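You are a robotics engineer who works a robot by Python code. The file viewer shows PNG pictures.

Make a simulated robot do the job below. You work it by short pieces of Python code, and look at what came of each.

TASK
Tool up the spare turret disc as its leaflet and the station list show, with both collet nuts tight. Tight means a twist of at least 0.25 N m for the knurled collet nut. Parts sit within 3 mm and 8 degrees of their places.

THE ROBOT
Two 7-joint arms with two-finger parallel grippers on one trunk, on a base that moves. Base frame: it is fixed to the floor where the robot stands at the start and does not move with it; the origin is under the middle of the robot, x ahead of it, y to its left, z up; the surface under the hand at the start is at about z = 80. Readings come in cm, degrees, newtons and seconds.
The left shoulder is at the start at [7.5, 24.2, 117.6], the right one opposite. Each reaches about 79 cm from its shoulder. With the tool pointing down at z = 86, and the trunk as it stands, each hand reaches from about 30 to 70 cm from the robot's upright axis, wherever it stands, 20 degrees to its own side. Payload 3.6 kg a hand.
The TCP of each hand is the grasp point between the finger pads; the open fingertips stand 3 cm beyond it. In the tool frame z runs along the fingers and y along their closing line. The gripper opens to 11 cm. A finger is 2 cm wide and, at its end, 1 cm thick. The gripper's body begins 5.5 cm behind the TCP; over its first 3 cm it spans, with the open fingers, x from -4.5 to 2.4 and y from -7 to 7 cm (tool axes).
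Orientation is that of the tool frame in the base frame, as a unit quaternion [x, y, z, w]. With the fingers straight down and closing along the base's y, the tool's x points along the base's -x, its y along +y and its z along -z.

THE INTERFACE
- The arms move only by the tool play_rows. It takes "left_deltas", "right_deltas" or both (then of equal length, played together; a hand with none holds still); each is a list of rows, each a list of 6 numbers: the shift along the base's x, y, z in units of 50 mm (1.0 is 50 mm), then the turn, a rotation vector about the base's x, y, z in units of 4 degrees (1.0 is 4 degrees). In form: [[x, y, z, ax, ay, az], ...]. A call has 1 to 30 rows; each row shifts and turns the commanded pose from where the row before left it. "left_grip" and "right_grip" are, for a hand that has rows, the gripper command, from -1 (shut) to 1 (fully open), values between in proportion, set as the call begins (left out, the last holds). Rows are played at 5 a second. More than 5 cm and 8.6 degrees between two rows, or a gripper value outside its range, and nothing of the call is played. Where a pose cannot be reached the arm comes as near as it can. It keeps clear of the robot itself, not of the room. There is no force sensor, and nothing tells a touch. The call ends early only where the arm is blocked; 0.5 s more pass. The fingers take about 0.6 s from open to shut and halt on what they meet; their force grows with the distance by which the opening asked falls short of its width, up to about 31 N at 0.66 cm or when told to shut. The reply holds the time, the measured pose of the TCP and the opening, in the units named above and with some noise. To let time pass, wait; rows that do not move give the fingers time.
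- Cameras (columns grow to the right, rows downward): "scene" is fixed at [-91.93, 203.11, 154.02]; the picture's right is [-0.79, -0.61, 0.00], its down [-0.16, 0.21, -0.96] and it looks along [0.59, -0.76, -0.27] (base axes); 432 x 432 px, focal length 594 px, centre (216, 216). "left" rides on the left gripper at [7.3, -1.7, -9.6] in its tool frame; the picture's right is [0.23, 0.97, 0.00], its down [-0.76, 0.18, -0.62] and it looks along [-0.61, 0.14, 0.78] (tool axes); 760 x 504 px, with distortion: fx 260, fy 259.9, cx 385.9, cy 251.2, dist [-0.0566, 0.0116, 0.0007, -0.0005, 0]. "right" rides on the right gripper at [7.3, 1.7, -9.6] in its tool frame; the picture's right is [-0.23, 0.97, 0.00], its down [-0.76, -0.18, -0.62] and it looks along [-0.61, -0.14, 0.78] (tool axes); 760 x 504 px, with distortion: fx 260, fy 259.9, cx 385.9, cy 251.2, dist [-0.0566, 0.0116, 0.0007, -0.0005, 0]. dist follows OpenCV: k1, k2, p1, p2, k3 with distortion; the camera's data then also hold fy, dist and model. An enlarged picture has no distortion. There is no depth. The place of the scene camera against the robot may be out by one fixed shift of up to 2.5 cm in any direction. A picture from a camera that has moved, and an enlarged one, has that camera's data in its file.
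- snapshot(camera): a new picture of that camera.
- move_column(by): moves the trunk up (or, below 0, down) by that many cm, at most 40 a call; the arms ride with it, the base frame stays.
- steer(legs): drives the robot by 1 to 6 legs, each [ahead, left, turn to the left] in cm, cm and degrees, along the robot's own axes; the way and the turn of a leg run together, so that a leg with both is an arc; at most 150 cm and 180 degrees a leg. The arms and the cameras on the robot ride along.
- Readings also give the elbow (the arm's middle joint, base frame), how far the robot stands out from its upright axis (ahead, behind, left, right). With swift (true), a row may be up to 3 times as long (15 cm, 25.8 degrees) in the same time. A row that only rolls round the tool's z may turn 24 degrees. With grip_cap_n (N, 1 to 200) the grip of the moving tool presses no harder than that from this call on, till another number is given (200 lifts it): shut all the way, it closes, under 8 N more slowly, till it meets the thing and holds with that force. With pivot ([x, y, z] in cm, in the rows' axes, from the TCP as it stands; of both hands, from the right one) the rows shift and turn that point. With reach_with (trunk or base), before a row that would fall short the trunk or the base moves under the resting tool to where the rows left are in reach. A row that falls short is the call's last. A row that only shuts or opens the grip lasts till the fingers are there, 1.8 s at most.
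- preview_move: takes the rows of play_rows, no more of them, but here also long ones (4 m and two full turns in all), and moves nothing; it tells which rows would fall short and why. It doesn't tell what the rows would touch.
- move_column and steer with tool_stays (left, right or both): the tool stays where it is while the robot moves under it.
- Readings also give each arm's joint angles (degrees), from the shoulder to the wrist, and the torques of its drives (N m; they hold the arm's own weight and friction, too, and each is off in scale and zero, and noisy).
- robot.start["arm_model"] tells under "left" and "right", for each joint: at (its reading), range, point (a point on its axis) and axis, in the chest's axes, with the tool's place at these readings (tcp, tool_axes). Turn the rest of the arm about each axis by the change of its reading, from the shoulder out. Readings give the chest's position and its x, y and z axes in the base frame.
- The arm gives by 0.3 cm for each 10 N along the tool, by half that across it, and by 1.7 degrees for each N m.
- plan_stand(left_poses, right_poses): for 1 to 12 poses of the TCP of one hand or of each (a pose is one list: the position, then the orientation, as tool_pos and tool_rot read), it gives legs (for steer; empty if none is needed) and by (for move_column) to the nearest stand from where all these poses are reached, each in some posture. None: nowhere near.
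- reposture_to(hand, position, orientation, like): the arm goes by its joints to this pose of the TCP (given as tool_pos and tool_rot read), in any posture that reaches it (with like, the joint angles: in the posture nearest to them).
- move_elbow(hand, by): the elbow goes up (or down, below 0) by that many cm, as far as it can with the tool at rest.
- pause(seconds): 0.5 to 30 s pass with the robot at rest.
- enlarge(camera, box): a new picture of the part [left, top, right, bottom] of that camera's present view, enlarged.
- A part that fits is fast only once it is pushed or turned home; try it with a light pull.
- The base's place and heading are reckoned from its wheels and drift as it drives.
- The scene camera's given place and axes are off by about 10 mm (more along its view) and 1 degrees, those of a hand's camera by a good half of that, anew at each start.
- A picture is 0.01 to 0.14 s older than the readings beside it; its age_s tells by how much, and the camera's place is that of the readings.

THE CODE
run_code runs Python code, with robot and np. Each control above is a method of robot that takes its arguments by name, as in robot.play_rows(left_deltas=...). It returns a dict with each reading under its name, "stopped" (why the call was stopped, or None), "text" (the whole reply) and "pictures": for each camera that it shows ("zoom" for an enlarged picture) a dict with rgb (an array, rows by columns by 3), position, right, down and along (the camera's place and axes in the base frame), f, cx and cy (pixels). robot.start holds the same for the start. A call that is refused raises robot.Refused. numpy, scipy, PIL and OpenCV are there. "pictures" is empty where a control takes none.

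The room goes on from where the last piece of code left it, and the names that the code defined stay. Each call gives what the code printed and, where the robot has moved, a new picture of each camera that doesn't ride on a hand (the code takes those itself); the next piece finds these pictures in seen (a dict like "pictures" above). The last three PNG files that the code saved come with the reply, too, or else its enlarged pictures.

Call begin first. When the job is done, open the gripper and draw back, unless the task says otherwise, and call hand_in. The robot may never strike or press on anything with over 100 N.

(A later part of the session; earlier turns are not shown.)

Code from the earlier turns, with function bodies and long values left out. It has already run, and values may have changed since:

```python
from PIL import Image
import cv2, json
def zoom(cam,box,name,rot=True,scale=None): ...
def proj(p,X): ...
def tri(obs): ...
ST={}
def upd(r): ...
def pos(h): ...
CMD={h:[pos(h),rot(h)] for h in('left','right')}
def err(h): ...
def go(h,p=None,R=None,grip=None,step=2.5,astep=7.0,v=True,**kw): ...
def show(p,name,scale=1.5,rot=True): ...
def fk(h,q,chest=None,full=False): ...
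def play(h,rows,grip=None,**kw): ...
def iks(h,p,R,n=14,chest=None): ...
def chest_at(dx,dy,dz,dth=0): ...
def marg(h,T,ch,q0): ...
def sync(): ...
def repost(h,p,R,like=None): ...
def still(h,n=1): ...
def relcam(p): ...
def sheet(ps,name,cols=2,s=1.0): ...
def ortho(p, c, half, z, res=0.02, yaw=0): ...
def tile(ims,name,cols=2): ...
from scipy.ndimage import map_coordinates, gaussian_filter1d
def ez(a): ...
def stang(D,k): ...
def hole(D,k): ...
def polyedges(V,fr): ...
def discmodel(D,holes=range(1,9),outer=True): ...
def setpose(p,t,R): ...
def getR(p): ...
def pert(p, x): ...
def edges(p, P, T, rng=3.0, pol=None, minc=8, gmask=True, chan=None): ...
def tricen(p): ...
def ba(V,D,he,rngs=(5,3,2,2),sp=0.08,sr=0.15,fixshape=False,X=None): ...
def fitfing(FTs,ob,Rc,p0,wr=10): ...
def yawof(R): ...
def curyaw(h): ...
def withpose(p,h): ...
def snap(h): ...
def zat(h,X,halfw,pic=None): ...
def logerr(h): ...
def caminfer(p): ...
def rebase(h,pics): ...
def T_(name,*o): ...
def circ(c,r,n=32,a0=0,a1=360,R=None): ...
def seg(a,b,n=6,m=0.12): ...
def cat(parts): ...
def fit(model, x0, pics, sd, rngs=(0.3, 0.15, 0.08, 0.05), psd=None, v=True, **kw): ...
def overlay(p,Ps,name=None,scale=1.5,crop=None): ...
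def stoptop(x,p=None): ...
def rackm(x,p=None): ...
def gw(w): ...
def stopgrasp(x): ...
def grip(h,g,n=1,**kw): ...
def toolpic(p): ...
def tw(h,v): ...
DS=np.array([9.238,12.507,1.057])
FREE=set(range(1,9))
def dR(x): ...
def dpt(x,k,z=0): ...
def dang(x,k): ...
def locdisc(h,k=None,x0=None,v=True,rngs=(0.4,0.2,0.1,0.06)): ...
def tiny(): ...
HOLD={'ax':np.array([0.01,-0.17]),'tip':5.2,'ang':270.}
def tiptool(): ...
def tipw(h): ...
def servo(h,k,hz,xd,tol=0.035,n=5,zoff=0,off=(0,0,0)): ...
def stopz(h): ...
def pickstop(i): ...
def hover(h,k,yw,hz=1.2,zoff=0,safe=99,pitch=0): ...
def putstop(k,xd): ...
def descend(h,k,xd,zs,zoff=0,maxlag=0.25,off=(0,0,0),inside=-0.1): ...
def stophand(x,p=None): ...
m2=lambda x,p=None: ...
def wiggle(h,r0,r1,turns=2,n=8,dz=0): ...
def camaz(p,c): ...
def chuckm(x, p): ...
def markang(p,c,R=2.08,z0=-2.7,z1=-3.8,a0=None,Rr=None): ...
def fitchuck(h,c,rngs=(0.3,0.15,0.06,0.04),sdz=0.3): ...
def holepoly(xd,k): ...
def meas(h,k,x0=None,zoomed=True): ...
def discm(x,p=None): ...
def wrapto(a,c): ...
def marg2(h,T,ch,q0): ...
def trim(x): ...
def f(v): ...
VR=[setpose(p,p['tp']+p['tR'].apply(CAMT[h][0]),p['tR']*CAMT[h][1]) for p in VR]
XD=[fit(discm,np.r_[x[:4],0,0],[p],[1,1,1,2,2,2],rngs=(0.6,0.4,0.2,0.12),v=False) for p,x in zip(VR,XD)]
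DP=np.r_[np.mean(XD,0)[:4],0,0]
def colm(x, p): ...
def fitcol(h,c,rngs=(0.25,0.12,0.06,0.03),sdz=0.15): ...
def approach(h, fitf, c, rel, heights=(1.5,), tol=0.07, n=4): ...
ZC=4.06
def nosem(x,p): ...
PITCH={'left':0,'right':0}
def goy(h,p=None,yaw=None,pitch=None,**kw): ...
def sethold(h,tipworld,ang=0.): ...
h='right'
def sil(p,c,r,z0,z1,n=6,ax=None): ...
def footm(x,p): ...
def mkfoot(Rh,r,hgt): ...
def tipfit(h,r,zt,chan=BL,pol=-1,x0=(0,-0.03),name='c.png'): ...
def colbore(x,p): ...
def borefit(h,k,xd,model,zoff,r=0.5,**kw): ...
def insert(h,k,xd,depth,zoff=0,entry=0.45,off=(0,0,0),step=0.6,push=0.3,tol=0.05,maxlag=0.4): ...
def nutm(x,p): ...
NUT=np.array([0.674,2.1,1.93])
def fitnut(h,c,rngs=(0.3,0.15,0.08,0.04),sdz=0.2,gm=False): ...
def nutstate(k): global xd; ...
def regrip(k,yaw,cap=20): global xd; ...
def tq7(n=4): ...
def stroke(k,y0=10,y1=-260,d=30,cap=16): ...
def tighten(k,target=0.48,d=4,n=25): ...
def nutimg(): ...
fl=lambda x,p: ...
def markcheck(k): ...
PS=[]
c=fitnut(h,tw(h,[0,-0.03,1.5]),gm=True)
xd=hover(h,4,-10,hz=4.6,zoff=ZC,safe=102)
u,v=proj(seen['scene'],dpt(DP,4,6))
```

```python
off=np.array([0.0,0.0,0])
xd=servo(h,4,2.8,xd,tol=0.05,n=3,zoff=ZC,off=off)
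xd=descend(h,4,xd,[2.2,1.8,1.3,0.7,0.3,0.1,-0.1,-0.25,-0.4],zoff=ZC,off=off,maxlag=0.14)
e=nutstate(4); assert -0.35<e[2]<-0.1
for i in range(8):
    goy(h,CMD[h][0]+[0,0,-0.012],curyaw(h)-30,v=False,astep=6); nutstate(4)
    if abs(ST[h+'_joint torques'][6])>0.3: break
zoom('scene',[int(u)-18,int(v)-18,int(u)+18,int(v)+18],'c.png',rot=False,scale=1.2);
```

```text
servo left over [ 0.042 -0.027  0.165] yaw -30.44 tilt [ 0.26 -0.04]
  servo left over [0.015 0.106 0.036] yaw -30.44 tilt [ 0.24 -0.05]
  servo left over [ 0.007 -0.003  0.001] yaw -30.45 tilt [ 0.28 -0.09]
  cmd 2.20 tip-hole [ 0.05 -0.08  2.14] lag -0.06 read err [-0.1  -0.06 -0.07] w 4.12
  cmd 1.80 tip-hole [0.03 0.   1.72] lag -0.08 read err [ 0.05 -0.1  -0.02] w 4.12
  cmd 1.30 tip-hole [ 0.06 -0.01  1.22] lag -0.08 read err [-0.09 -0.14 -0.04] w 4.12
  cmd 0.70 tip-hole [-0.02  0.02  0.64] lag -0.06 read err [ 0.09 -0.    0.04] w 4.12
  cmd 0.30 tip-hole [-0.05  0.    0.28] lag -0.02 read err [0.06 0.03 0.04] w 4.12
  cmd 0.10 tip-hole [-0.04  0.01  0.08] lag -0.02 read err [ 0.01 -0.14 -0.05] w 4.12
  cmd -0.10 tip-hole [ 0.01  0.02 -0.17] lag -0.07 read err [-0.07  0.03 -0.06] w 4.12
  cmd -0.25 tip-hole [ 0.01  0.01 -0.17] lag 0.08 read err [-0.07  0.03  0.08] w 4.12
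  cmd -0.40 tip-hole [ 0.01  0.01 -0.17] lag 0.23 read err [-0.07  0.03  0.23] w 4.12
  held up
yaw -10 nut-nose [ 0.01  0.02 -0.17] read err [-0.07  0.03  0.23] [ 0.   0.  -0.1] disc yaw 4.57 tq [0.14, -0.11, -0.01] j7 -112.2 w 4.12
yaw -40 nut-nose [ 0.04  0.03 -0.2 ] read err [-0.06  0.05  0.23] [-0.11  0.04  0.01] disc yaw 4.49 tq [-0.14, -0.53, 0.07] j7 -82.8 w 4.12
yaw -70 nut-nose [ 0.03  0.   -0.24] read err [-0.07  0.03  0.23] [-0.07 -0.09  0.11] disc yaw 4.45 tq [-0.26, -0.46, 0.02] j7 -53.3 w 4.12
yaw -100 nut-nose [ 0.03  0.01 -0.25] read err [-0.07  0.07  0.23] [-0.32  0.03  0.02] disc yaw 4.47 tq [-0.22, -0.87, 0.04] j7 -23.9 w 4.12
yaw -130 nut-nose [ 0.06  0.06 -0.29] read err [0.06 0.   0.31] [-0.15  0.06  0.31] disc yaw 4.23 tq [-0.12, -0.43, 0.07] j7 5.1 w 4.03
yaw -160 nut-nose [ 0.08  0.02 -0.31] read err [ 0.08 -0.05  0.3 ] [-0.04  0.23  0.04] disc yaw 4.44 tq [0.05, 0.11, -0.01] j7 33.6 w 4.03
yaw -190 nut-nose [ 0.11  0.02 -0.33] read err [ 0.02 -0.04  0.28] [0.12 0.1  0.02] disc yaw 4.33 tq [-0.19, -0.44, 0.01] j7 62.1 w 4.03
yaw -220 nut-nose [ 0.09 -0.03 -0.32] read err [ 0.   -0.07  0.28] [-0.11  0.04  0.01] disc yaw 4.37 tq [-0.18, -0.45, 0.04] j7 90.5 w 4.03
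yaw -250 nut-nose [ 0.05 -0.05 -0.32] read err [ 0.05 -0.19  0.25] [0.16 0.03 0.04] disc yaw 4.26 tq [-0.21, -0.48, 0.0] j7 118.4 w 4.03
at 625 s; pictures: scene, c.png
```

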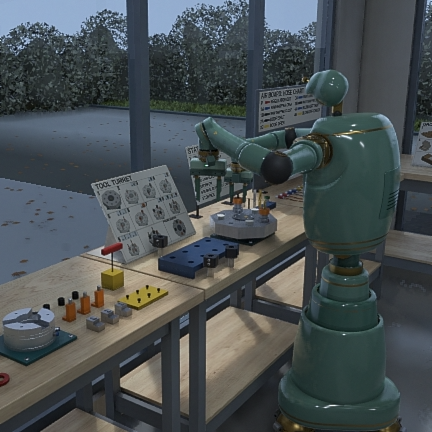

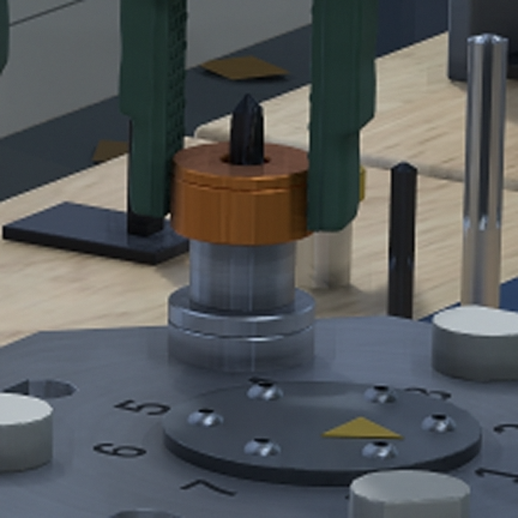

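```python
import io,contextlib
def quiet(f,*a,keep=2,**k):
    b=io.StringIO()
    try:
        with contextlib.redirect_stdout(b): r=f(*a,**k)
    except Exception:
        print(b.getvalue()); raise
    L=b.getvalue().strip().split('\n'); print('\n'.join([l for l in L[:-keep] if 'above' in l or 'MSG' in l or 'STOP' in l]+L[-keep:])); return r
goy(h,CMD[h][0]+[0,0,0.1],v=False)
for i in range(3):
    done=quiet(stroke,4,y0=10,y1=-260,d=45)
    if done: break
print(done); tiny()
```

```text
nut top above nose 1.6744118739965188
yaw -215 nut-nose [ 0.03  0.02 -0.36] read err [-0.07  0.01  0.18] [-0.   -0.    0.09] disc yaw 4.17 tq [-0.76, -0.67, 0.03] j7 86.4 w 4.16
yaw -260 nut-nose [ 0.03  0.02 -0.35] read err [-0.06  0.02  0.21] [-0.09  0.07 -0.18] disc yaw 4.52 tq [-0.24, -0.45, 0.0] j7 128.1 w 4.16
   nut top above nose 1.5538540365745348
yaw -215 nut-nose [ 0.06  0.02 -0.48] read err [-0.16 -0.07  0.25] [-0.04  0.25  0.09] disc yaw 4.13 tq [-0.54, -0.71, 0.05] j7 86.1 w 4.16
yaw -260 nut-nose [ 0.04  0.01 -0.48] read err [-0.09 -0.02  0.21] [-0.09  0.07  0.07] disc yaw 4.30 tq [-0.14, -0.29, -0.01] j7 128.1 w 4.16
   nut top above nose 1.432767761405529
yaw -215 nut-nose [ 0.05  0.03 -0.57] read err [-0.05  0.08  0.4 ] [-0.07  0.14 -0.02] disc yaw 4.38 tq [-0.54, -0.74, 0.07] j7 86.8 w 4.18
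yaw -260 nut-nose [ 0.04  0.02 -0.56] read err [-0.02  0.09  0.4 ] [-0.1   0.24  0.23] disc yaw 4.08 tq [-0.64, -0.31, 0.03] j7 128.3 w 4.18
False
at 691 s; pictures: scene, t.png
```

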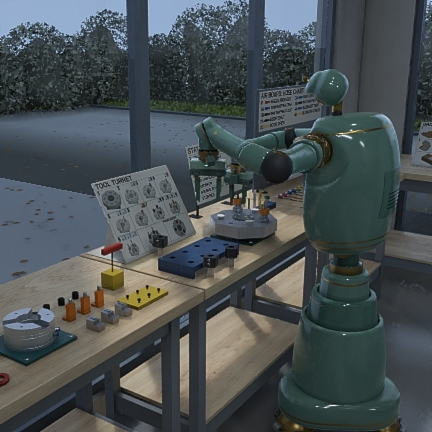

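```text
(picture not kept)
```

```python
for i in range(2):
    if done: break
    done=quiet(stroke,4,y0=10,y1=-260,d=22.5,keep=6,cap=24)
print(done)
zoom('scene',[int(u)-18,int(v)-18,int(u)+18,int(v)+18],'c.png',rot=False,scale=1.2);
```

```text
nut top above nose 1.321047492929111
yaw -147 nut-nose [ 0.02  0.01 -0.69] read err [0.1  0.02 0.5 ] [0.12 0.39 0.49] disc yaw 3.83 tq [-0.58, -0.3, 0.02] j7 21.9 w 4.17
yaw -170 nut-nose [ 0.04  0.05 -0.71] read err [0.09 0.03 0.51] [0.1  0.12 0.44] disc yaw 3.91 tq [-0.43, -0.48, 0.03] j7 43.8 w 4.17
yaw -192 nut-nose [ 0.03  0.04 -0.73] read err [0.1  0.04 0.51] [0.14 0.22 0.57] disc yaw 3.81 tq [-0.62, -0.23, 0.13] j7 65.1 w 4.17
yaw -215 nut-nose [ 0.04  0.02 -0.72] read err [0.09 0.03 0.51] [0.18 0.18 0.2 ] disc yaw 4.08 tq [-0.35, 0.07, -0.02] j7 86.6 w 4.17
yaw -237 nut-nose [ 0.02 -0.02 -0.71] read err [0.09 0.01 0.52] [0.31 0.09 0.27] disc yaw 4.11 tq [-0.9, -0.19, -0.02] j7 107.6 w 4.17
yaw -260 nut-nose [ 0.03  0.01 -0.7 ] read err [0.11 0.03 0.53] [-0.   -0.    0.55] disc yaw 3.90 tq [-0.96, -0.19, 0.01] j7 128.2 w 4.17
   nut top above nose 1.2698477869871425
yaw -57 nut-nose [ 0.03  0.08 -0.72] read err [ 0.04 -0.06  0.69] [-0.2   0.11  0.53] disc yaw 3.91 tq [-0.31, -0.44, 0.01] j7 -65.6 w 4.15
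yaw -80 nut-nose [ 0.04  0.06 -0.73] read err [ 0.02 -0.07  0.7 ] [-0.25  0.06  0.46] disc yaw 4.00 tq [-0.28, -0.55, 0.02] j7 -43.5 w 4.15
yaw -102 nut-nose [ 0.05  0.05 -0.74] read err [ 0.01 -0.06  0.71] [-0.38  0.29  0.32] disc yaw 3.84 tq [-0.41, -0.43, -0.03] j7 -21.5 w 4.15
yaw -125 nut-nose [ 0.03  0.03 -0.72] read err [-0.01 -0.06  0.72] [-0.15  0.05  0.54] disc yaw 3.81 tq [-0.35, -0.39, 0.16] j7 0.6 w 4.15
yaw -147 nut-nose [ 0.06  0.04 -0.71] read err [-0.02 -0.05  0.74] [-0.06  0.22  0.85] disc yaw 3.52 tq [-0.61, -0.19, 0.29] j7 22.0 w 4.15
   torque [0.26 0.11 0.17 0.2 ]
True
at 736 s; pictures: scene, c.png
```

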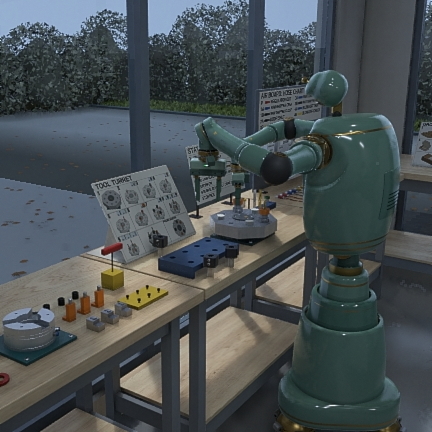

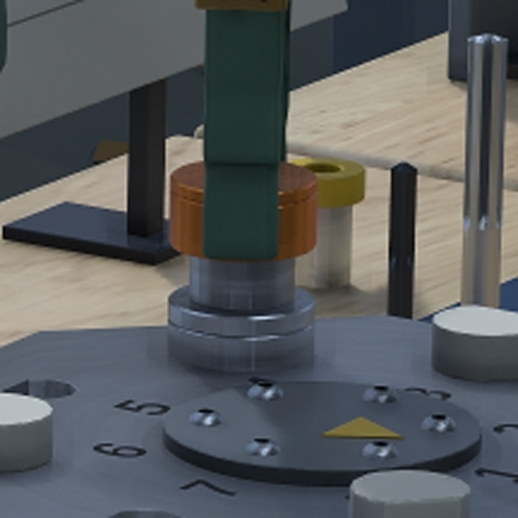

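```python
goy(h,CMD[h][0]+[0,0,0.15],curyaw(h)+0.5,v=False)
regrip(4,-60,cap=200); print('zero',tq7(5)); nutstate(4)
for i in range(20):
    goy(h,yaw=curyaw(h)-4,v=False); t0=ST[h+'_joint torques'][6]; nutstate(4); t=tq7(2); print('      torque',t)
    if t0>0.53 and t.mean()>0.4: break
tiny()
```

```text
grip 5.26 err [ 0.14 -0.    0.76]
 nut [45.013  9.669 91.836] rel [-0.048 -0.087  1.642] n 40
   nut top above nose 1.1219706197632178
 nut [44.968  9.705 91.815] rel [ 0.054 -0.051  1.421] n 38
grip 4.55 err [0.11 0.05 0.88]
grip 4.18 err [0.09 0.03 0.88]
 nut [44.989  9.748 91.803] rel [ 0.08  -0.011  1.433] n 36
hold [ 0.08  -0.011  3.363]
zero [-0.03 -0.02 -0.03 -0.07  0.01]
yaw -60 nut-nose [ 0.04  0.02 -0.82] read err [0.1  0.04 0.88] [0.02 0.26 0.25] disc yaw 4.33 tq [0.01, -0.27, 0.01] j7 -63.0 w 4.18
yaw -64 nut-nose [ 0.02  0.02 -0.82] read err [0.08 0.04 0.87] [0.06 0.1  0.82] disc yaw 3.73 tq [0.01, -0.22, 0.23] j7 -59.4 w 4.18
      torque [0.29 0.24]
yaw -68 nut-nose [ 0.02  0.03 -0.82] read err [0.07 0.04 0.87] [0.03 0.25 1.16] disc yaw 3.40 tq [0.0, -0.13, 0.27] j7 -55.8 w 4.18
      torque [0.31 0.21]
yaw -72 nut-nose [ 0.02  0.02 -0.82] read err [0.06 0.03 0.87] [-0.05  0.32  1.12] disc yaw 3.28 tq [0.16, 0.05, 0.3] j7 -51.9 w 4.18
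      torque [0.29 0.21]
yaw -76 nut-nose [-0.02  0.12 -0.82] read err [0.08 0.05 0.75] [0.14 0.18 1.11] disc yaw 3.35 tq [0.25, 0.01, 0.31] j7 -47.7 w 4.16
      torque [0.32 0.27]
yaw -80 nut-nose [-0.    0.18 -0.81] read err [0.08 0.09 0.76] [0.16 0.01 0.71] disc yaw 3.82 tq [-0.2, -0.26, 0.21] j7 -43.4 w 4.17
      torque [0.23 0.2 ]
yaw -84 nut-nose [ 0.01  0.15 -0.79] read err [0.09 0.07 0.78] [0.24 0.09 0.73] disc yaw 3.75 tq [-0.11, -0.3, 0.12] j7 -39.3 w 4.11
      torque [-0.05  0.07]
yaw -88 nut-nose [ 0.01  0.13 -0.8 ] read err [0.09 0.05 0.77] [0.24 0.09 0.75] disc yaw 3.67 tq [0.1, 0.05, 0.01] j7 -35.3 w 4.06
      torque [-0.02  0.01]
yaw -92 nut-nose [ 0.02  0.11 -0.81] read err [0.08 0.04 0.77] [ 0.24 -0.09  1.19] disc yaw 3.25 tq [0.26, 0.5, 0.35] j7 -31.7 w 4.04
      torque [0.3  0.26]
yaw -96 nut-nose [ 0.03  0.1  -0.81] read err [0.08 0.04 0.77] [ 0.16 -0.01  1.38] disc yaw 3.07 tq [0.47, 0.56, 0.41] j7 -27.9 w 4.04
      torque [0.29 0.28]
yaw -100 nut-nose [ 0.04  0.1  -0.81] read err [0.07 0.04 0.77] [ 0.16 -0.01  1.4 ] disc yaw 2.91 tq [0.56, 0.62, 0.42] j7 -24.1 w 4.04
      torque [0.35 0.26]
yaw -104 nut-nose [ 0.04  0.1  -0.82] read err [0.08 0.05 0.76] [0.02 0.16 1.09] disc yaw 3.40 tq [0.02, 0.05, 0.45] j7 -20.1 w 4.04
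      torque [0.33 0.27]
yaw -108 nut-nose [ 0.04  0.09 -0.81] read err [0.07 0.05 0.76] [ 0.   -0.    1.42] disc yaw 3.10 tq [0.04, 0.07, 0.48] j7 -16.9 w 4.04
      torque [0.37 0.29]
yaw -112 nut-nose [ 0.05  0.09 -0.8 ] read err [0.07 0.05 0.76] [ 0.   -0.    1.22] disc yaw 3.31 tq [-0.07, -0.07, 0.48] j7 -12.9 w 4.04
      torque [0.36 0.35]
yaw -116 nut-nose [ 0.04  0.08 -0.79] read err [0.07 0.05 0.76] [-0.06  0.1   1.5 ] disc yaw 2.99 tq [-0.38, 0.05, 0.55] j7 -9.3 w 4.04
      torque [0.5  0.35]
at 761 s; pictures: scene, t.png
```

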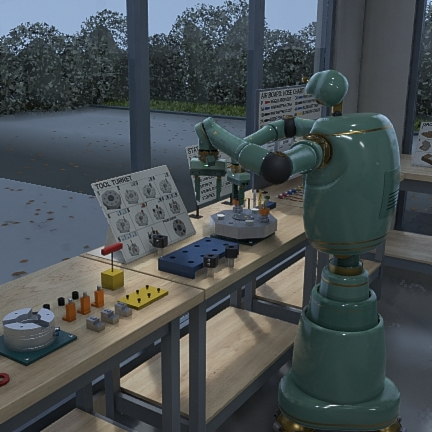

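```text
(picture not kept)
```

```python
goy(h,yaw=curyaw(h)-4,v=False); nutstate(4); print(tq7(2))
for d in(1.5,2,2,1.2):
    goy(h,yaw=curyaw(h)+d,v=False); nutstate(4)
    if ST[h+'_joint torques'][6]<-0.2: break
grip(h,gw(5.6),n=2); goy(h,CMD[h][0]*[1,1,0]+[0,0,101],step=1.5)
PS=[]
for p,y in(([45,9.6,101],-160),([47,8,100],-215)):
    goy(h,p,y,0); play(h,[[0]*6]); PS.append(snap(h))
rebase(h,PS)
markcheck(4)
```

```text
yaw -120 nut-nose [ 0.04  0.07 -0.79] read err [0.07 0.05 0.76] [-0.06  0.1   1.44] disc yaw 3.00 tq [-0.35, 0.04, 0.54] j7 -5.4 w 4.04
[0.49 0.38]
yaw -118 nut-nose [ 0.05  0.07 -0.8 ] read err [0.08 0.05 0.76] [-0.12  0.2   0.25] disc yaw 4.36 tq [-0.47, -0.47, -0.08] j7 -5.7 w 4.04
yaw -116 nut-nose [ 0.05  0.06 -0.8 ] read err [0.08 0.04 0.76] [0.04 0.16 0.35] disc yaw 4.24 tq [0.11, -0.17, -0.11] j7 -7.6 w 4.04
yaw -114 nut-nose [ 0.07  0.06 -0.79] read err [0.1  0.03 0.76] [0.03 0.16 0.26] disc yaw 4.24 tq [-0.12, -0.25, -0.03] j7 -9.7 w 4.04
yaw -113 nut-nose [ 0.05  0.06 -0.8 ] read err [0.08 0.03 0.76] [ 0.  -0.   0.2] disc yaw 4.27 tq [0.02, -0.11, -0.02] j7 -10.7 w 4.04
grip 5.64 err [0.03 0.01 0.79]
right at [ 45.03   9.73 101.84] yaw -113.3 err [-0.01  0.05  0.84] [ 0.  -0.   0.3] w 5.64 q [ 110    9 -102   88 -107   96  -15] t 766.4
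right at [ 44.97   9.78 101.8 ] yaw -160.0 err [-0.03  0.18  0.8 ] [0.3  0.29 0.15] w 5.64 q [ 108   10  -99   88 -110   99   31] t 767.9
right at [ 46.98   8.1  100.75] yaw -215.0 err [-0.02  0.1   0.75] [0.03 0.11 0.09] w 5.64 q [ 104   12  -96   86 -116  103   81] t 770.0
rebase [-0.037  0.083  0.733  0.097 -0.21  -0.215] sd [0.07  0.088 0.09  0.188 0.084 0.045]
fit [38.02  15.838 87.237  4.317  0.017 -0.057] sd [0.003 0.004 0.008 0.039 0.05  0.072] rms 0.98 n [(80, 186), (50, 186)]
fit [44.985  9.82  87.243] sd [0.003 0.003] rms 0.99 n [(24, 40)]
[-0.04   0.004  0.   ]
[[-40.486 -40.486 -40.486 -40.486 -40.386]
 [ 15.6    15.6    15.6    15.6    15.4  ]] off by 0.19696400845327844
at 770 s; pictures: scene, a.png
```

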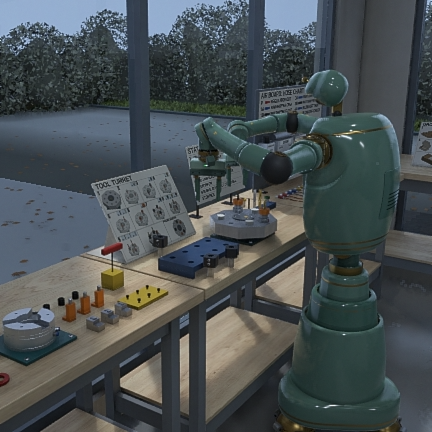

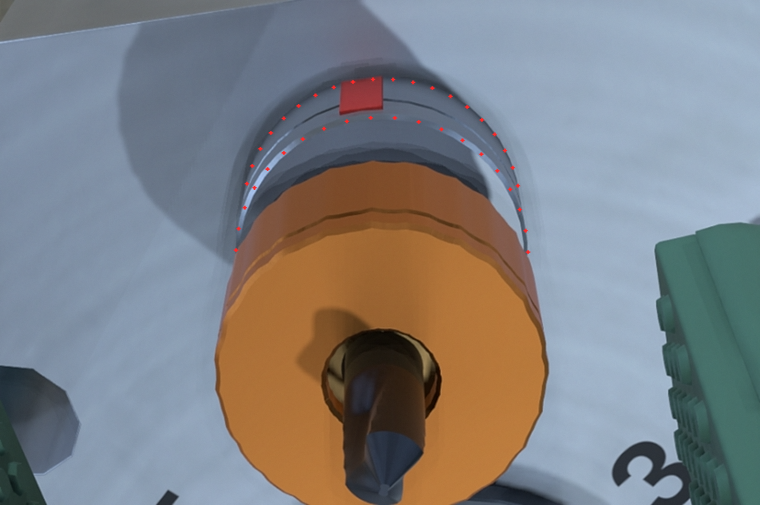

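```python
goy(h,[44,-8,106],-100,v=False); goy(h,[40,-20,106],-30,v=False)
r=upd(robot.move_column(by=6)); r=upd(robot.steer(legs=[[-6.5,-3,0]])); print(r['stopped'],ST['robot x, y, heading'],ST['chest position']); sync()
print(pos('left'),curyaw('left'),pos('right'),curyaw('right'))
h='left'; PITCH[h]=0; SH=[]
for p,y in(([25,52,100],-60),([24,52,98],-170),([42,52,99],-60),([44,53,98],20)):
    goy(h,p,y,0,grip=1); play(h,[[0]*6]); SH.append(snap(h))
rebase(h,SH); sheet(SH,'a.png')
```

```text
None [-7.94, 1.24, 5.2] [-4.66, 1.69, 125.66]
[ 17.66  52.44 114.03] -59.90236377232756 [ 34.01 -23.35 112.05] -30.018354201247988
left at [24.93 52.07 99.99] yaw -60.0 err [-0.07  0.07 -0.01] [ 0.16  0.04 -0.  ] w 10.97 q [  32   84  -35  107  114 -102  -13] t 780.9
left at [24.23 51.92 97.86] yaw -170.0 err [ 0.23 -0.08 -0.14] [-0.15  0.45 -0.36] w 10.97 q [  25   85  -32  108  111  -96 -125] t 784.5
left at [42.07 51.94 98.84] yaw -60.0 err [ 0.07 -0.06 -0.16] [ 0.04 -0.16  0.16] w 10.97 q [  65   48  -47   63  104 -119  -19] t 788.0
left at [44.1  52.94 97.99] yaw 20.0 err [ 0.1  -0.06 -0.01] [0.09 0.13 0.39] w 10.97 q [  70   44  -52   51  101 -114   53] t 790.6
rebase [ 0.085  0.042 -0.088 -0.138 -0.028 -0.052] sd [0.096 0.113 0.069 0.086 0.24  0.159]
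at 791 s; pictures: scene, a.png
```

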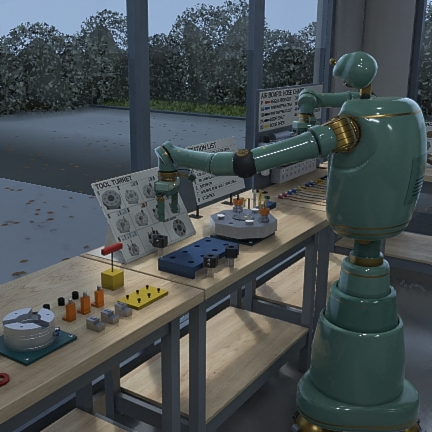

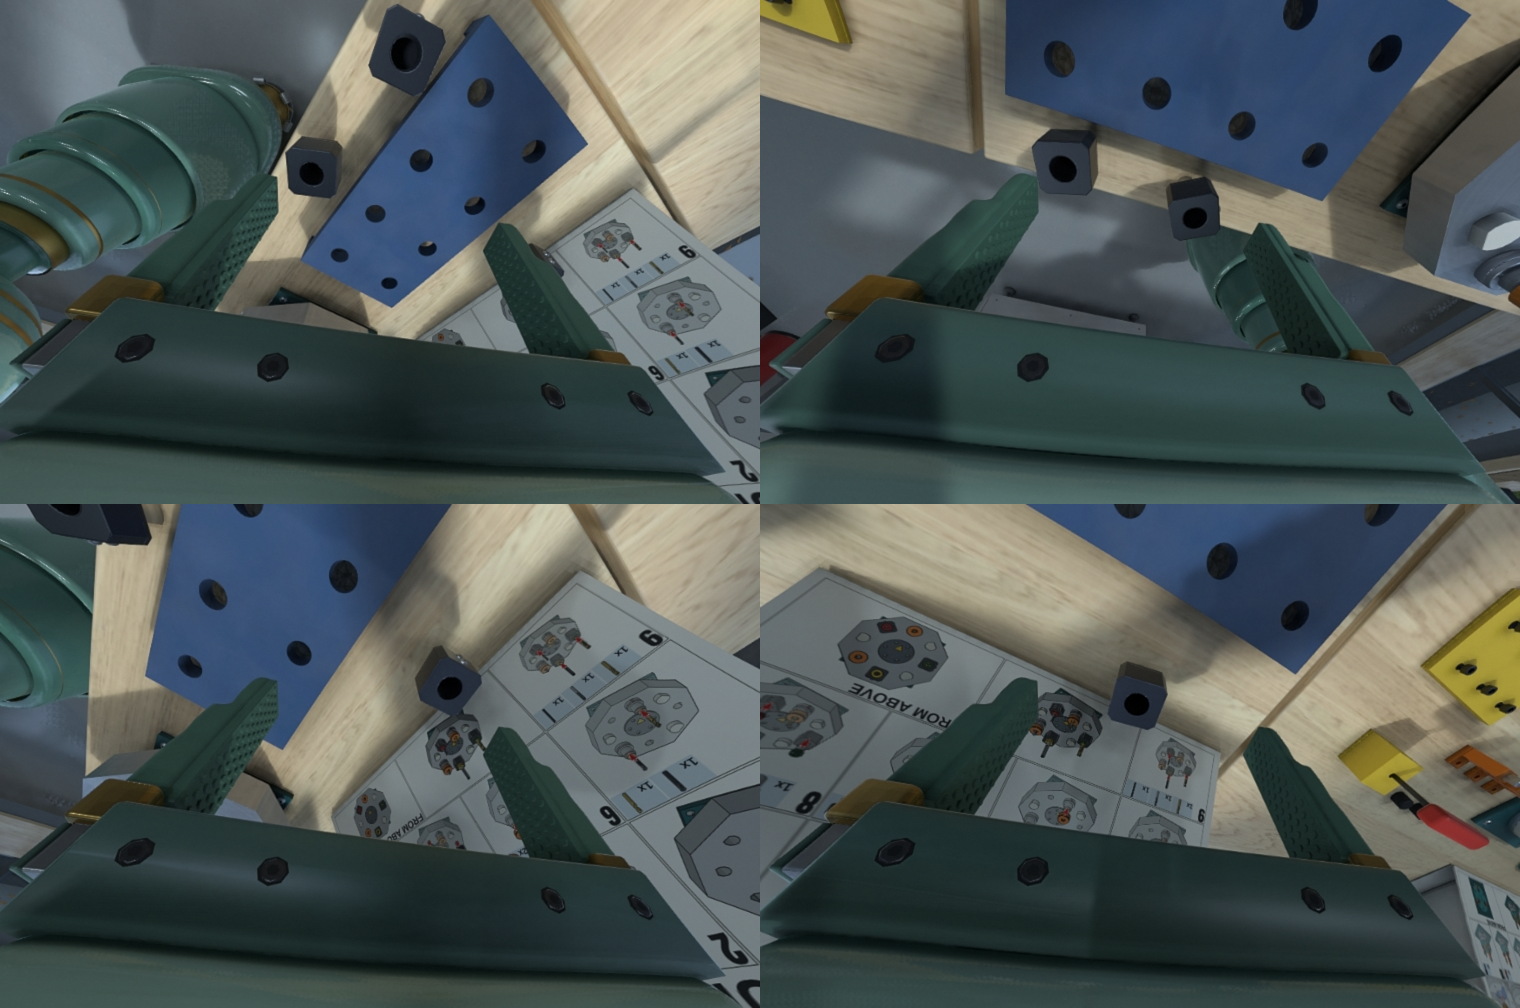

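```python
S=SH
HA_=T_('A',(0,(311,174)),(1,(435,217))); HB_=T_('B',(0,(404,53)),(1,(303,168))); HC_=T_('C',(2,(450,184)),(3,(376,201)))
HP=[]
for p,y in(([22,46.5,97],-150),([21.2,46.5,94],-56),([21.2,46.5,91.3],-56)):
    goy(h,p,y,0,grip=gw(5.4)); play(h,[[0]*6]); HP.append(zat(h,[21.2,46.5,85.8],80))
def holdm(x,p):
    # x,y,ztop,heading,half,Rbore,H
    c=np.array(x[:3]); a=camaz(p,c); parts=[circ(c,x[5],20)+(-1,)]
    for k in range(4):
        n=ez(x[3]+90*k); t=ez(x[3]+90*k+90); facing=(np.array(p['position'])-c)@n-x[4]
        if facing<-0.3: parts.append(seg(c+n*x[4]-t*1.4,c+n*x[4]+t*1.4,8,0.05))
        elif facing>2.0: parts.append(seg(c+n*x[4]-t*1.4-[0,0,x[6]],c+n*x[4]+t*1.4-[0,0,x[6]],8,0.05))
        else: parts.append(seg(c+n*x[4]-t*1.4+[0,0,0],c+n*x[4]+t*1.4,8,0.05))
    return cat(parts)
sheet(HP,'a.png')
```

```text
A [21.334 46.485 87.056] [0.9 0.9]
B [21.213 57.823 87.009] [1.9 1.6]
C [47.401 53.948 86.726] [0.2 0.2]
left at [22.32 46.42 96.92] yaw -150.0 err [ 0.32 -0.08 -0.08] [ 0.33  0.09 -0.09] w 5.39 q [ 28  85 -38 120 106 -94 -94] t 795.7
left at [21.35 46.52 93.87] yaw -56.0 err [ 0.15  0.02 -0.13] [0.01 0.26 0.05] w 5.39 q [ 25  85 -42 119 101 -87  -2] t 798.8
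left at [21.37 46.53 91.23] yaw -56.0 err [ 0.17  0.03 -0.07] [ 0.01  0.26 -0.05] w 5.39 q [ 24  83 -43 116  97 -85  -4] t 800.0
at 800 s; pictures: scene, a.png
```

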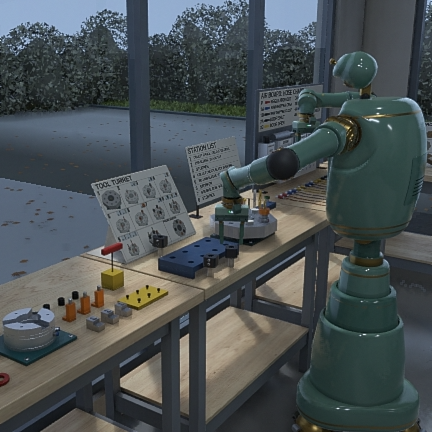

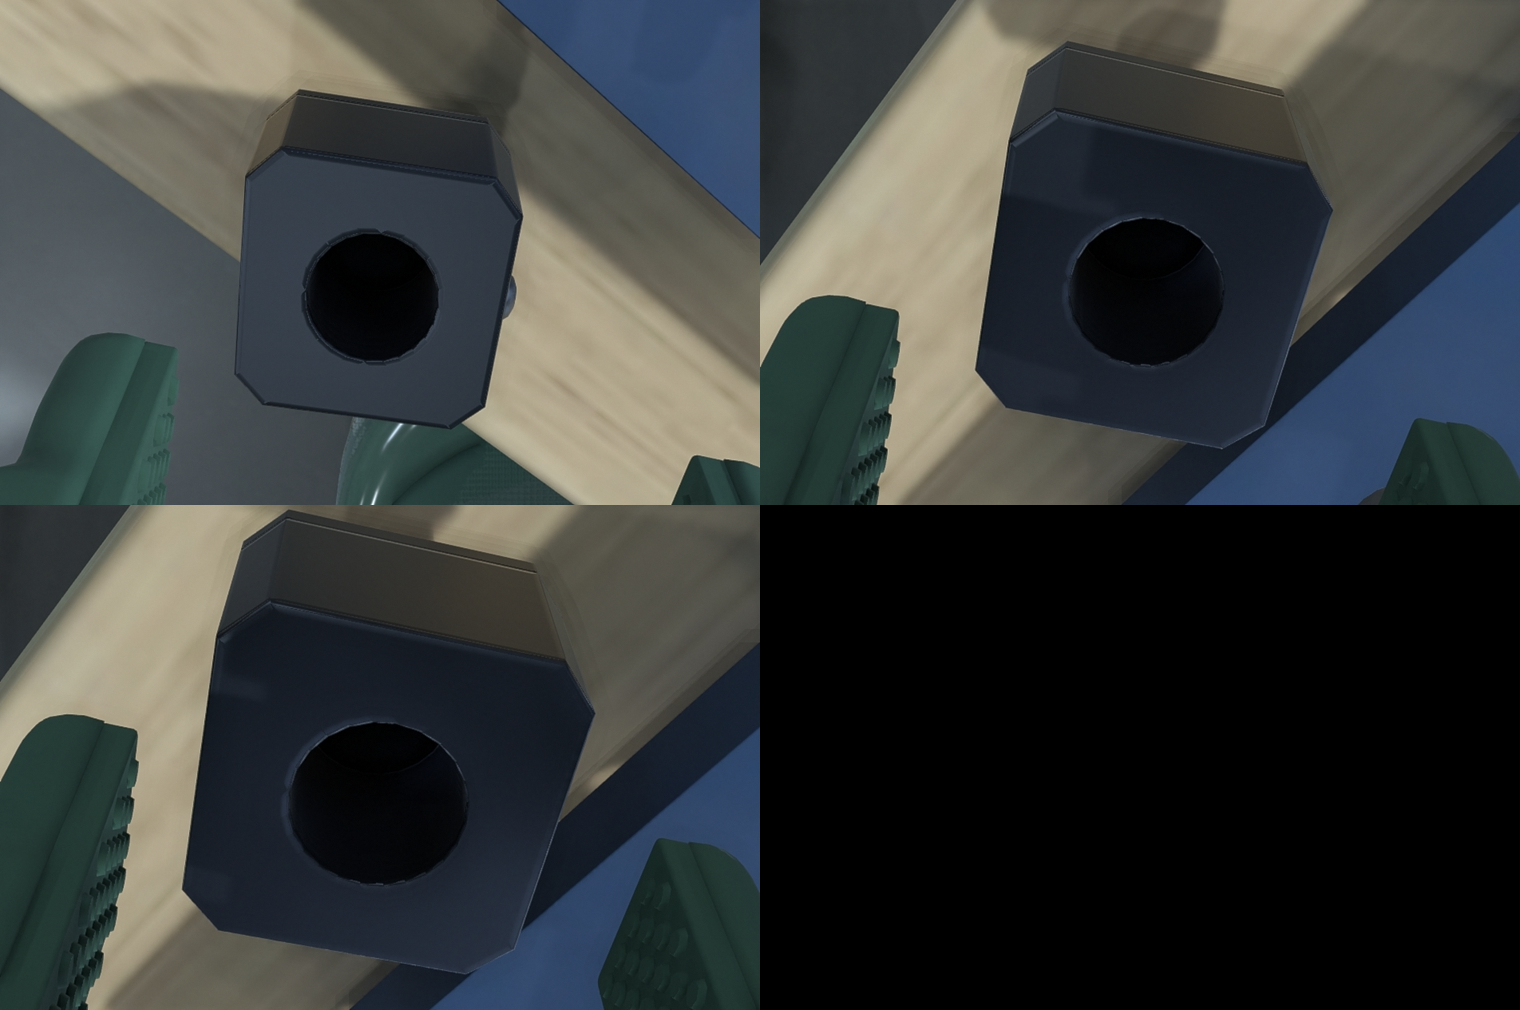

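```python
def holdm(x,p):
    c=np.array(x[:3]); parts=[circ(c-[0,0,0.03],x[5],16)+(-1,)]; sides=[]
    for k in range(4):
        n=ez(x[3]+90*k); t=ez(x[3]+90*k+90); facing=(np.array(p['position'])-c)@n-x[4]
        dz=x[6] if facing>1.0 else 0.04
        parts.append(seg(c+n*x[4]-t*1.3-[0,0,dz],c+n*x[4]+t*1.3-[0,0,dz],8,0.05))
    return cat(parts)
X,e=tri([(HP[0],(373,297)),(HP[1],(387,292)),(HP[2],(378,300))]); print(X,e)
xh=fit(holdm,np.r_[X,304,2.0,1.0,3.3],HP,[1,1,1,5,.3,.2,.5],psd=(0.08,0.12),rngs=(0.3,0.15,0.08,0.04),minc=3)
CC=[pert(p,x) for p,x in zip(HP,fit.X)]
tile([overlay(p,[holdm(xh,p)[0]],scale=0.8)[:,130:500] for p in CC],'a.png',3)
```

```text
[21.074 46.619 87.339] [1.6068130773610152, 5.811266460261348, 5.591240419931831]
fit [ 21.081  46.583  87.385 304.894   2.065   1.019   3.341] sd [0.051 0.064 0.143 0.101 0.018 0.009 0.035] rms 0.73 n [(46, 48), (48, 48), (48, 48)]
at 800 s; pictures: a.png
```

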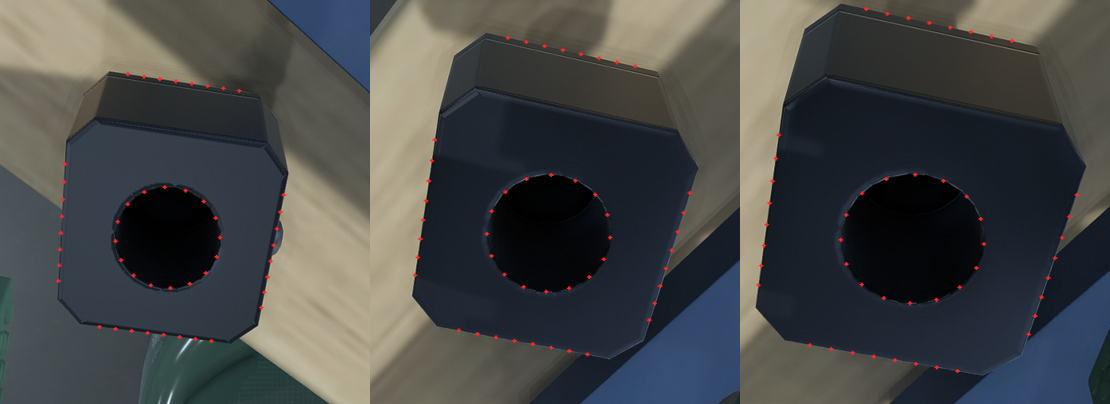

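```python
HM=np.array([2.1,1.036,3.40]); HANG=[304.9]
def fithold(h,c,rngs=(0.3,0.15,0.08,0.04),sdz=0.25):
    z=zat(h,np.array(c)-[0,0,1.2],115); x=fit(holdm,np.r_[c,HANG[0],HM],[z],[1,1,sdz,4,0,0,0],rngs=rngs,v=False,minc=3); fithold.z=z; fithold.x=x; HANG[0]=x[3]
    print(' holder',x[:4],'rel',CMD[h][1].inv().apply(x[:3]-CMD[h][0]),'ang %.1f'%((x[3]-curyaw(h))%360),'n',fit.obs[0][2].sum()); return x[:3]
def pickhold(c,ang):
    c=fithold(h,c,rngs=(0.5,0.3,0.15,0.08,0.04)); goy(h,yaw=wrapto(HANG[0]-ang,curyaw(h)),v=False)
    c=approach(h,fithold,c,np.array([0,0,1.3]),heights=(2.2,))
    grip(h,gw(4.6),n=2); grip(h,-1,grip_cap_n=7); grip(h,-1,n=2,grip_cap_n=200)
    goy(h,CMD[h][0]+[0,0,3],step=1,v=False); goy(h,CMD[h][0]*[1,1,0]+[0,0,107])
    c=fithold(h,tw(h,[0,0,1.3])); overlay(fithold.z,[holdm(fithold.x,fithold.z)[0]],'a.png',1)
    sethold(h,c-[0,0,7.2],wrapto(HANG[0]-curyaw(h),ang)); print(HOLD)
pickhold(np.array([21.1,46.55,87.15]),0)
STOPS=[3,6,8]
xd=hover(h,2,wrapto(dang(DP,2)-HOLD['ang'],-130),hz=1.5,safe=107)
u,v=proj(seen['scene'],dpt(DP,2,5)); zoom('scene',[int(u)-25,int(v)-30,int(u)+25,int(v)+20],'c.png',rot=False,scale=1.5);
```

```text
holder [ 21.126  46.493  87.111 304.977] rel [ 0.036 -0.066  4.189] ang 1.0 n 48
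 holder [ 21.188  46.512  87.24  304.869] rel [-0.02   0.062  3.37 ] ang 359.9 n 48
 holder [ 21.065  46.441  87.136 304.751] rel [ 0.012 -0.141  1.404] ang 359.8 n 48
 holder [ 21.075  46.489  87.17  304.689] rel [0.034 0.035 1.267] ang 359.7 n 48
grip 4.57 err [ 0.16  0.1  -0.06]
grip 4.18 err [ 0.19  0.1  -0.08]
grip 4.18 err [ 0.19  0.09 -0.08]
left at [ 21.29  46.43 106.99] yaw -55.0 err [ 0.22 -0.01 -0.01] [ 0.1  -0.05 -0.26] w 4.18 q [  35   93  -30  124  126 -107    7] t 808.3
 holder [ 21.042  46.492 105.733 304.966] rel [0.055 0.01  1.267] ang 360.0 n 40
hold [0.055 0.01  8.467]
{'ax': array([0.055, 0.01 ]), 'tip': np.float64(8.46682726082716), 'ang': np.float64(-0.010921038231799685)}
left at [ 32.13   8.6  106.83] yaw -130.5 err [ 0.1   0.02 -0.17] [ 0.15 -0.06 -0.11] w 4.18 q [  78   17  -70  106  131 -139    2] t 812.0
fit [37.835 15.68  87.366  4.583  0.096  0.294] sd [0.012 0.008 0.022 0.078 0.105 0.133] rms 0.87 n [(44, 186), (34, 186)]
hole-tip [-0.23   0.028 -1.342]
at 814 s; pictures: scene, a.png, b.png, c.png
```

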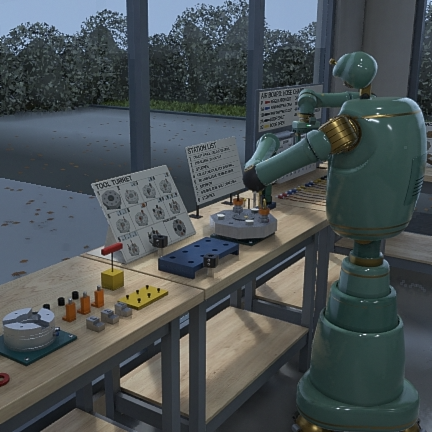

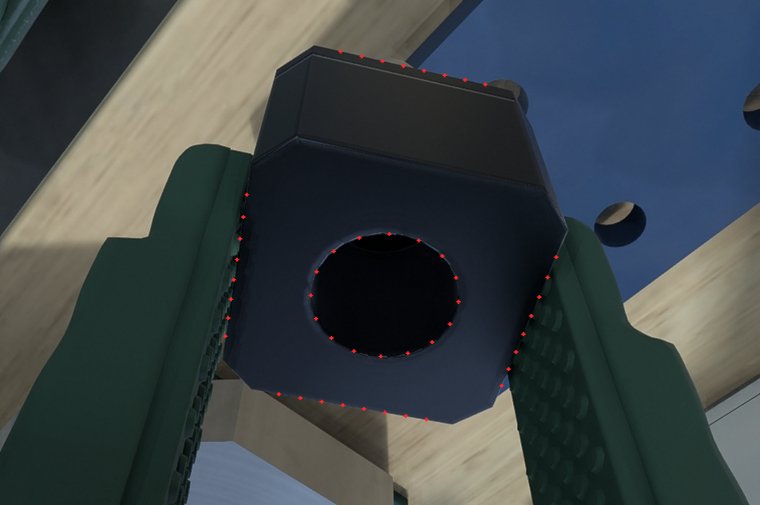

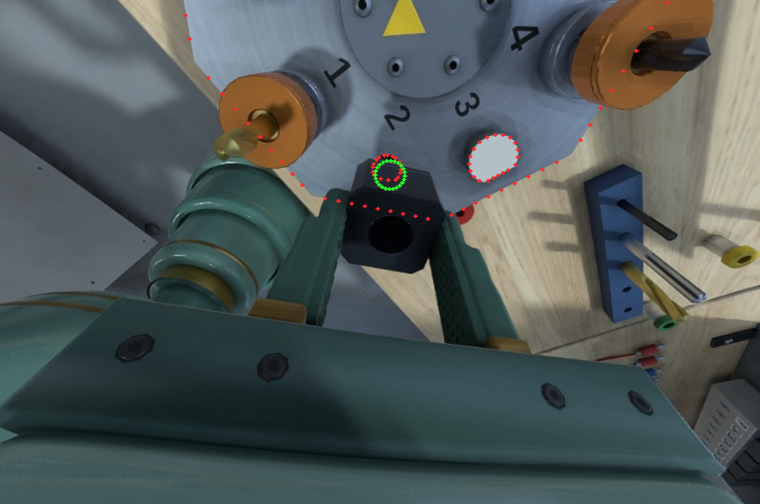

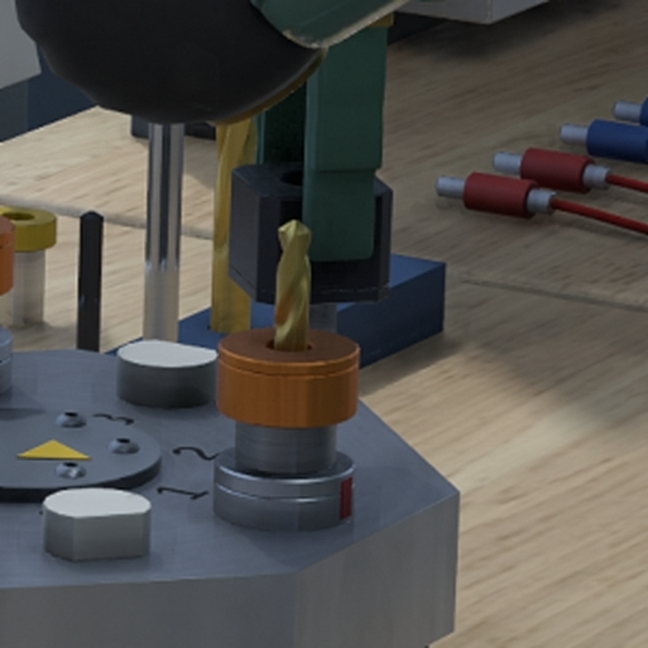

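```python
print('elbow',ST['left_elbow'])
DV=[setpose(p,dR(x).inv().apply(p['position']-x[:3]),dR(x).inv()*getR(p)) for p,x in zip(VR,XD)]
res=0.02; O=np.array([ortho(p,(0,0),7.5,0,res).astype(np.float32).mean(2) for p in DV])
O=np.array([o/cv2.GaussianBlur(o,(0,0),50).clip(1) for o in O]); M=np.median(O,0)
n=M.shape[0]; g=(np.arange(n)-(n-1)/2)*res; RR=np.hypot(*np.meshgrid(g,g))
mask=((cv2.GaussianBlur(M,(0,0),1.5)<0.70)&(RR>5.0)&(RR<7.0)).astype(np.uint8)
cs,_=cv2.findContours(mask,cv2.RETR_LIST,cv2.CHAIN_APPROX_NONE); DP_=[];DT_=[]
for c_ in cs:
    c_=c_[:,0].astype(float)
    if len(c_)<120: continue
    c_=gaussian_filter1d(c_,3,axis=0,mode='wrap'); t_=np.roll(c_,-4,0)-np.roll(c_,4,0); t_/=np.linalg.norm(t_,axis=1)[:,None]
    for i in range(0,len(c_),14):
        if t_[i]@t_[(i+6)%len(c_)]>0.9 and t_[i]@t_[i-6]>0.9:
            DP_.append([-(c_[i,1]-(n-1)/2)*res,-(c_[i,0]-(n-1)/2)*res,0]); DT_.append([-t_[i,1],-t_[i,0],0])
DP_=np.array(DP_);DT_=np.array(DT_); print(len(DP_))
for pl in(1,-1):
    uv,nn,ok=edges(DV[3],DP_,DT_,1.5,pol=np.full(len(DP_),pl)); print(pl,ok.sum())
def hubm(x,p=None):
    V3=[np.array([x[0],0,x[3]]),np.array([x[1],-x[2],x[3]]),np.array([x[1],x[2],x[3]])]
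    return cat([seg(V3[i],V3[(i+1)%3],6,0.15)+(1,) for i in range(3)]+[circ(x[4]*ez(30+60*k)+[0,0,x[5]],x[6],6)+(-1,) for k in range(6)])
xhub=fit(hubm,[-2.6,-0.55,1.12,0.42,3.28,0.7,0.22],DV,[.3,.3,.3,.2,.2,.3,.05],rngs=(0.25,0.15,0.1),chan=(1,0,0))
im=overlay(DV[3],[DP_,hubm(xhub)[0]],scale=4); u_,v_=(proj(DV[3],[0,0,0])*4).astype(int); Image.fromarray(im[v_-300:v_+300,u_-330:u_+330]).save('a.png')
```

```text
elbow [20.45, 33.98, 109.09]
88
1 0
-1 88
fit [-2.63  -0.589  1.123  0.554  3.213  0.774  0.178] sd [0.018 0.006 0.011 0.015 0.003 0.011 0.002] rms 0.27 n [(54, 54), (54, 54), (54, 54), (54, 54), (54, 54), (54, 54), (54, 54), (54, 54)]
at 814 s; pictures: a.png
```

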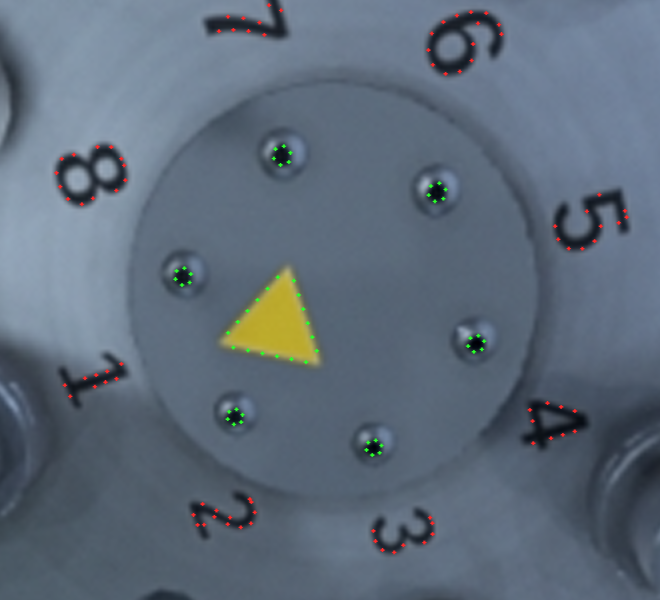

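```python
HUB=hubm(xhub)
def discm(x,p=None):
    P,T,I=discmodel(np.r_[0,0,0,0,DS],sorted(FREE)); pol=np.where(I>0,-1,0)
    for k in STOPS:
        a=180+45*(k-1); p_,t_,o_=stoptop(np.r_[DS[0]*ez(a)+[0,0,1.385],a,1.582,1.2]); P=np.vstack([P,p_[::2]]); T=np.vstack([T,t_[::2]]); pol=np.r_[pol,o_[::2]]
    P=np.vstack([P,DP_,HUB[0]]); T=np.vstack([T,DT_,HUB[1]]); pol=np.r_[pol,np.full(len(DP_),-1),HUB[2]]
    R=dR(x); return R.apply(P)+x[:3],R.apply(T),pol
r=upd(robot.move_elbow(hand='left',by=6)); print(ST['left_elbow'],ST['left_joint angles'],err(h)); play(h,[[0]*6]); print(err(h))
xd,pics=locdisc(h,2,xd); overlay(pics[0],[discm(xd)[0]],'b.png',1); print(dpt(xd,2)-tipw(h))
xd=insert(h,2,xd,3.8,entry=0.55,push=0.3,step=0.6,maxlag=0.35)
c=fithold(h,tw(h,[0,0,1.3])); print('top above disc',c[2]-dpt(xd,2)[2]); show(fithold.z,'a.png',0.8,rot=False)
```

```text
[22.9, 35.87, 114.48] [73.7, 19.2, -82.0, 102.8, 109.3, -116.8, -15.2] (array([0.228, 0.057, 0.007]), array([ 0.152, -0.056,  0.044]))
(array([0.268, 0.067, 0.047]), array([ 0.152, -0.056,  0.044]))
fit [37.791 15.694 87.401  4.788  0.079 -0.035] sd [0.004 0.004 0.018 0.036 0.096 0.09 ] rms 1.14 n [(114, 328), (56, 328)]
[-0.249  0.02  -1.339]
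  servo left over [ 0.068  0.003 -0.017] yaw 0.24 tilt [ 0.06 -0.03]
  servo left over [-0.028 -0.008  0.071] yaw 0.26 tilt [0.08 0.  ]
  tip-hole [ 0.01 -0.07  0.13] lag 0.08 read err [ 0.47 -0.19 -0.05] w 4.18
  tip-hole [-0.14 -0.   -0.01] lag 0.14 read err [ 0.21 -0.05  0.09] w 4.18
  tip-hole [-0.03  0.02 -0.26] lag 0.09 read err [0.12 0.17 0.12] w 4.18
  tip-hole [-0.03  0.   -0.49] lag 0.06 read err [ 0.08  0.08 -0.07] w 4.18
  tip-hole [-0.03 -0.   -0.71] lag 0.04 read err [ 0.14 -0.05 -0.09] w 4.18
  tip-hole [-0.03 -0.   -1.28] lag 0.07 read err [ 0.15 -0.03 -0.07] w 4.18
  tip-hole [-0.03 -0.01 -1.88] lag 0.07 read err [ 0.2  -0.06  0.12] w 4.18
  tip-hole [-0.02  0.01 -2.41] lag 0.14 read err [0.17 0.11 0.08] w 4.18
  tip-hole [-0.   -0.01 -3.11] lag 0.04 read err [0.29 0.01 0.07] w 4.18
  tip-hole [-0.    0.   -3.55] lag 0.05 read err [0.2  0.07 0.03] w 4.18
  tip-hole [-0.01 -0.   -3.8 ] lag 0.30 read err [0.14 0.03 0.24] w 4.18
seated -3.7969989311461063
 holder [ 31.951   8.718  90.634 304.26 ] rel [0.077 0.    1.174] ang 74.8 n 23
top above disc 3.4957584458583852
at 824 s; pictures: scene, b.png, a.png
```

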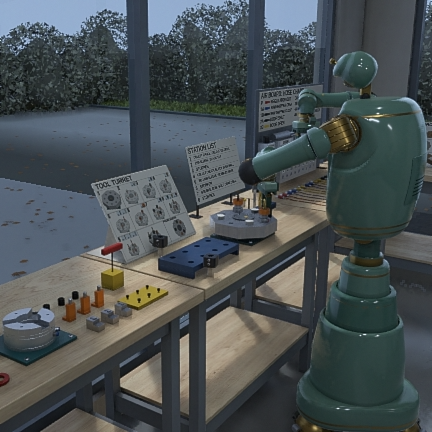

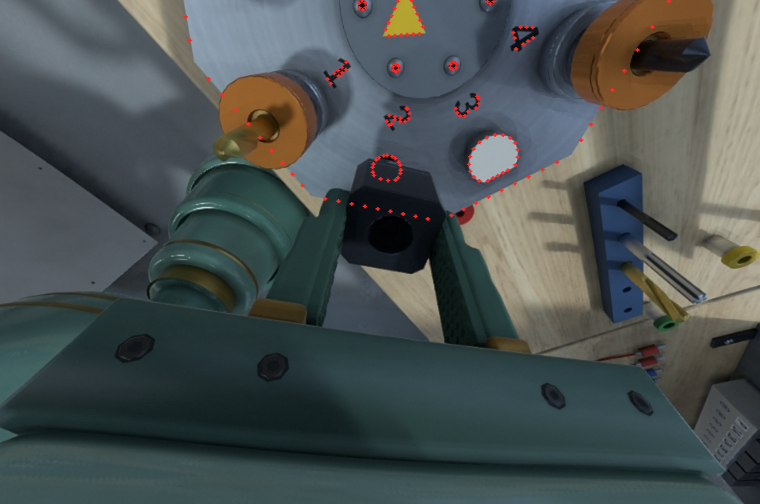

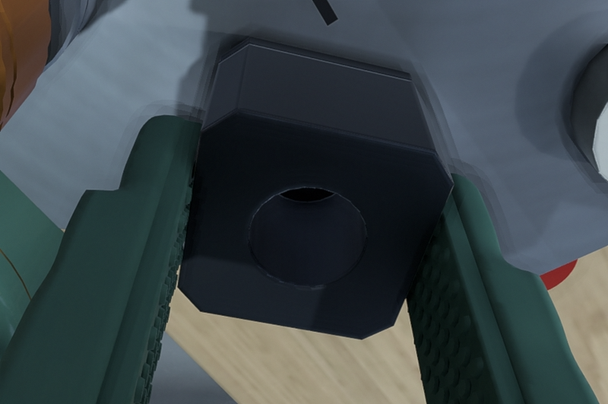

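```python
def release(h,w,z=104,lift=0.22):
    goy(h,CMD[h][0]+[0,0,lift],v=False); grip(h,gw(w),n=2); goy(h,CMD[h][0]+[0,0,3],step=1,v=False); goy(h,CMD[h][0]*[1,1,0]+[0,0,z],step=2,v=False)
release(h,4.9); FREE.discard(2)
goy(h,[24,50,104],-72,grip=gw(5.4)); goy(h,[21.2,57.8,100],v=False); goy(h,[21.2,57.8,93]); play(h,[[0]*6])
HANG[0]=108; c=fithold(h,[21.1,57.85,87.15],rngs=(0.6,0.3,0.15,0.08,0.04)); overlay(fithold.z,[holdm(fithold.x,fithold.z)[0]],'a.png',0.8);
```

```text
grip 4.86 err [0.26 0.01 0.11]
left at [ 24.28  49.69 103.98] yaw -72.0 err [ 0.28 -0.31 -0.02] [ 0.    0.   -0.18] w 5.38 q [  77   88  -76  114  120 -104  -19] t 831.7
left at [21.44 57.68 93.  ] yaw -72.0 err [ 0.24 -0.12  0.  ] [ 0.04  0.25 -0.18] w 5.38 q [ 65  90 -84  99 108 -78 -45] t 834.2
 holder [ 20.99   58.066  87.033 109.605] rel [ 0.318 -0.117  5.967] ang 181.6 n 47
at 835 s; pictures: scene, a.png
```

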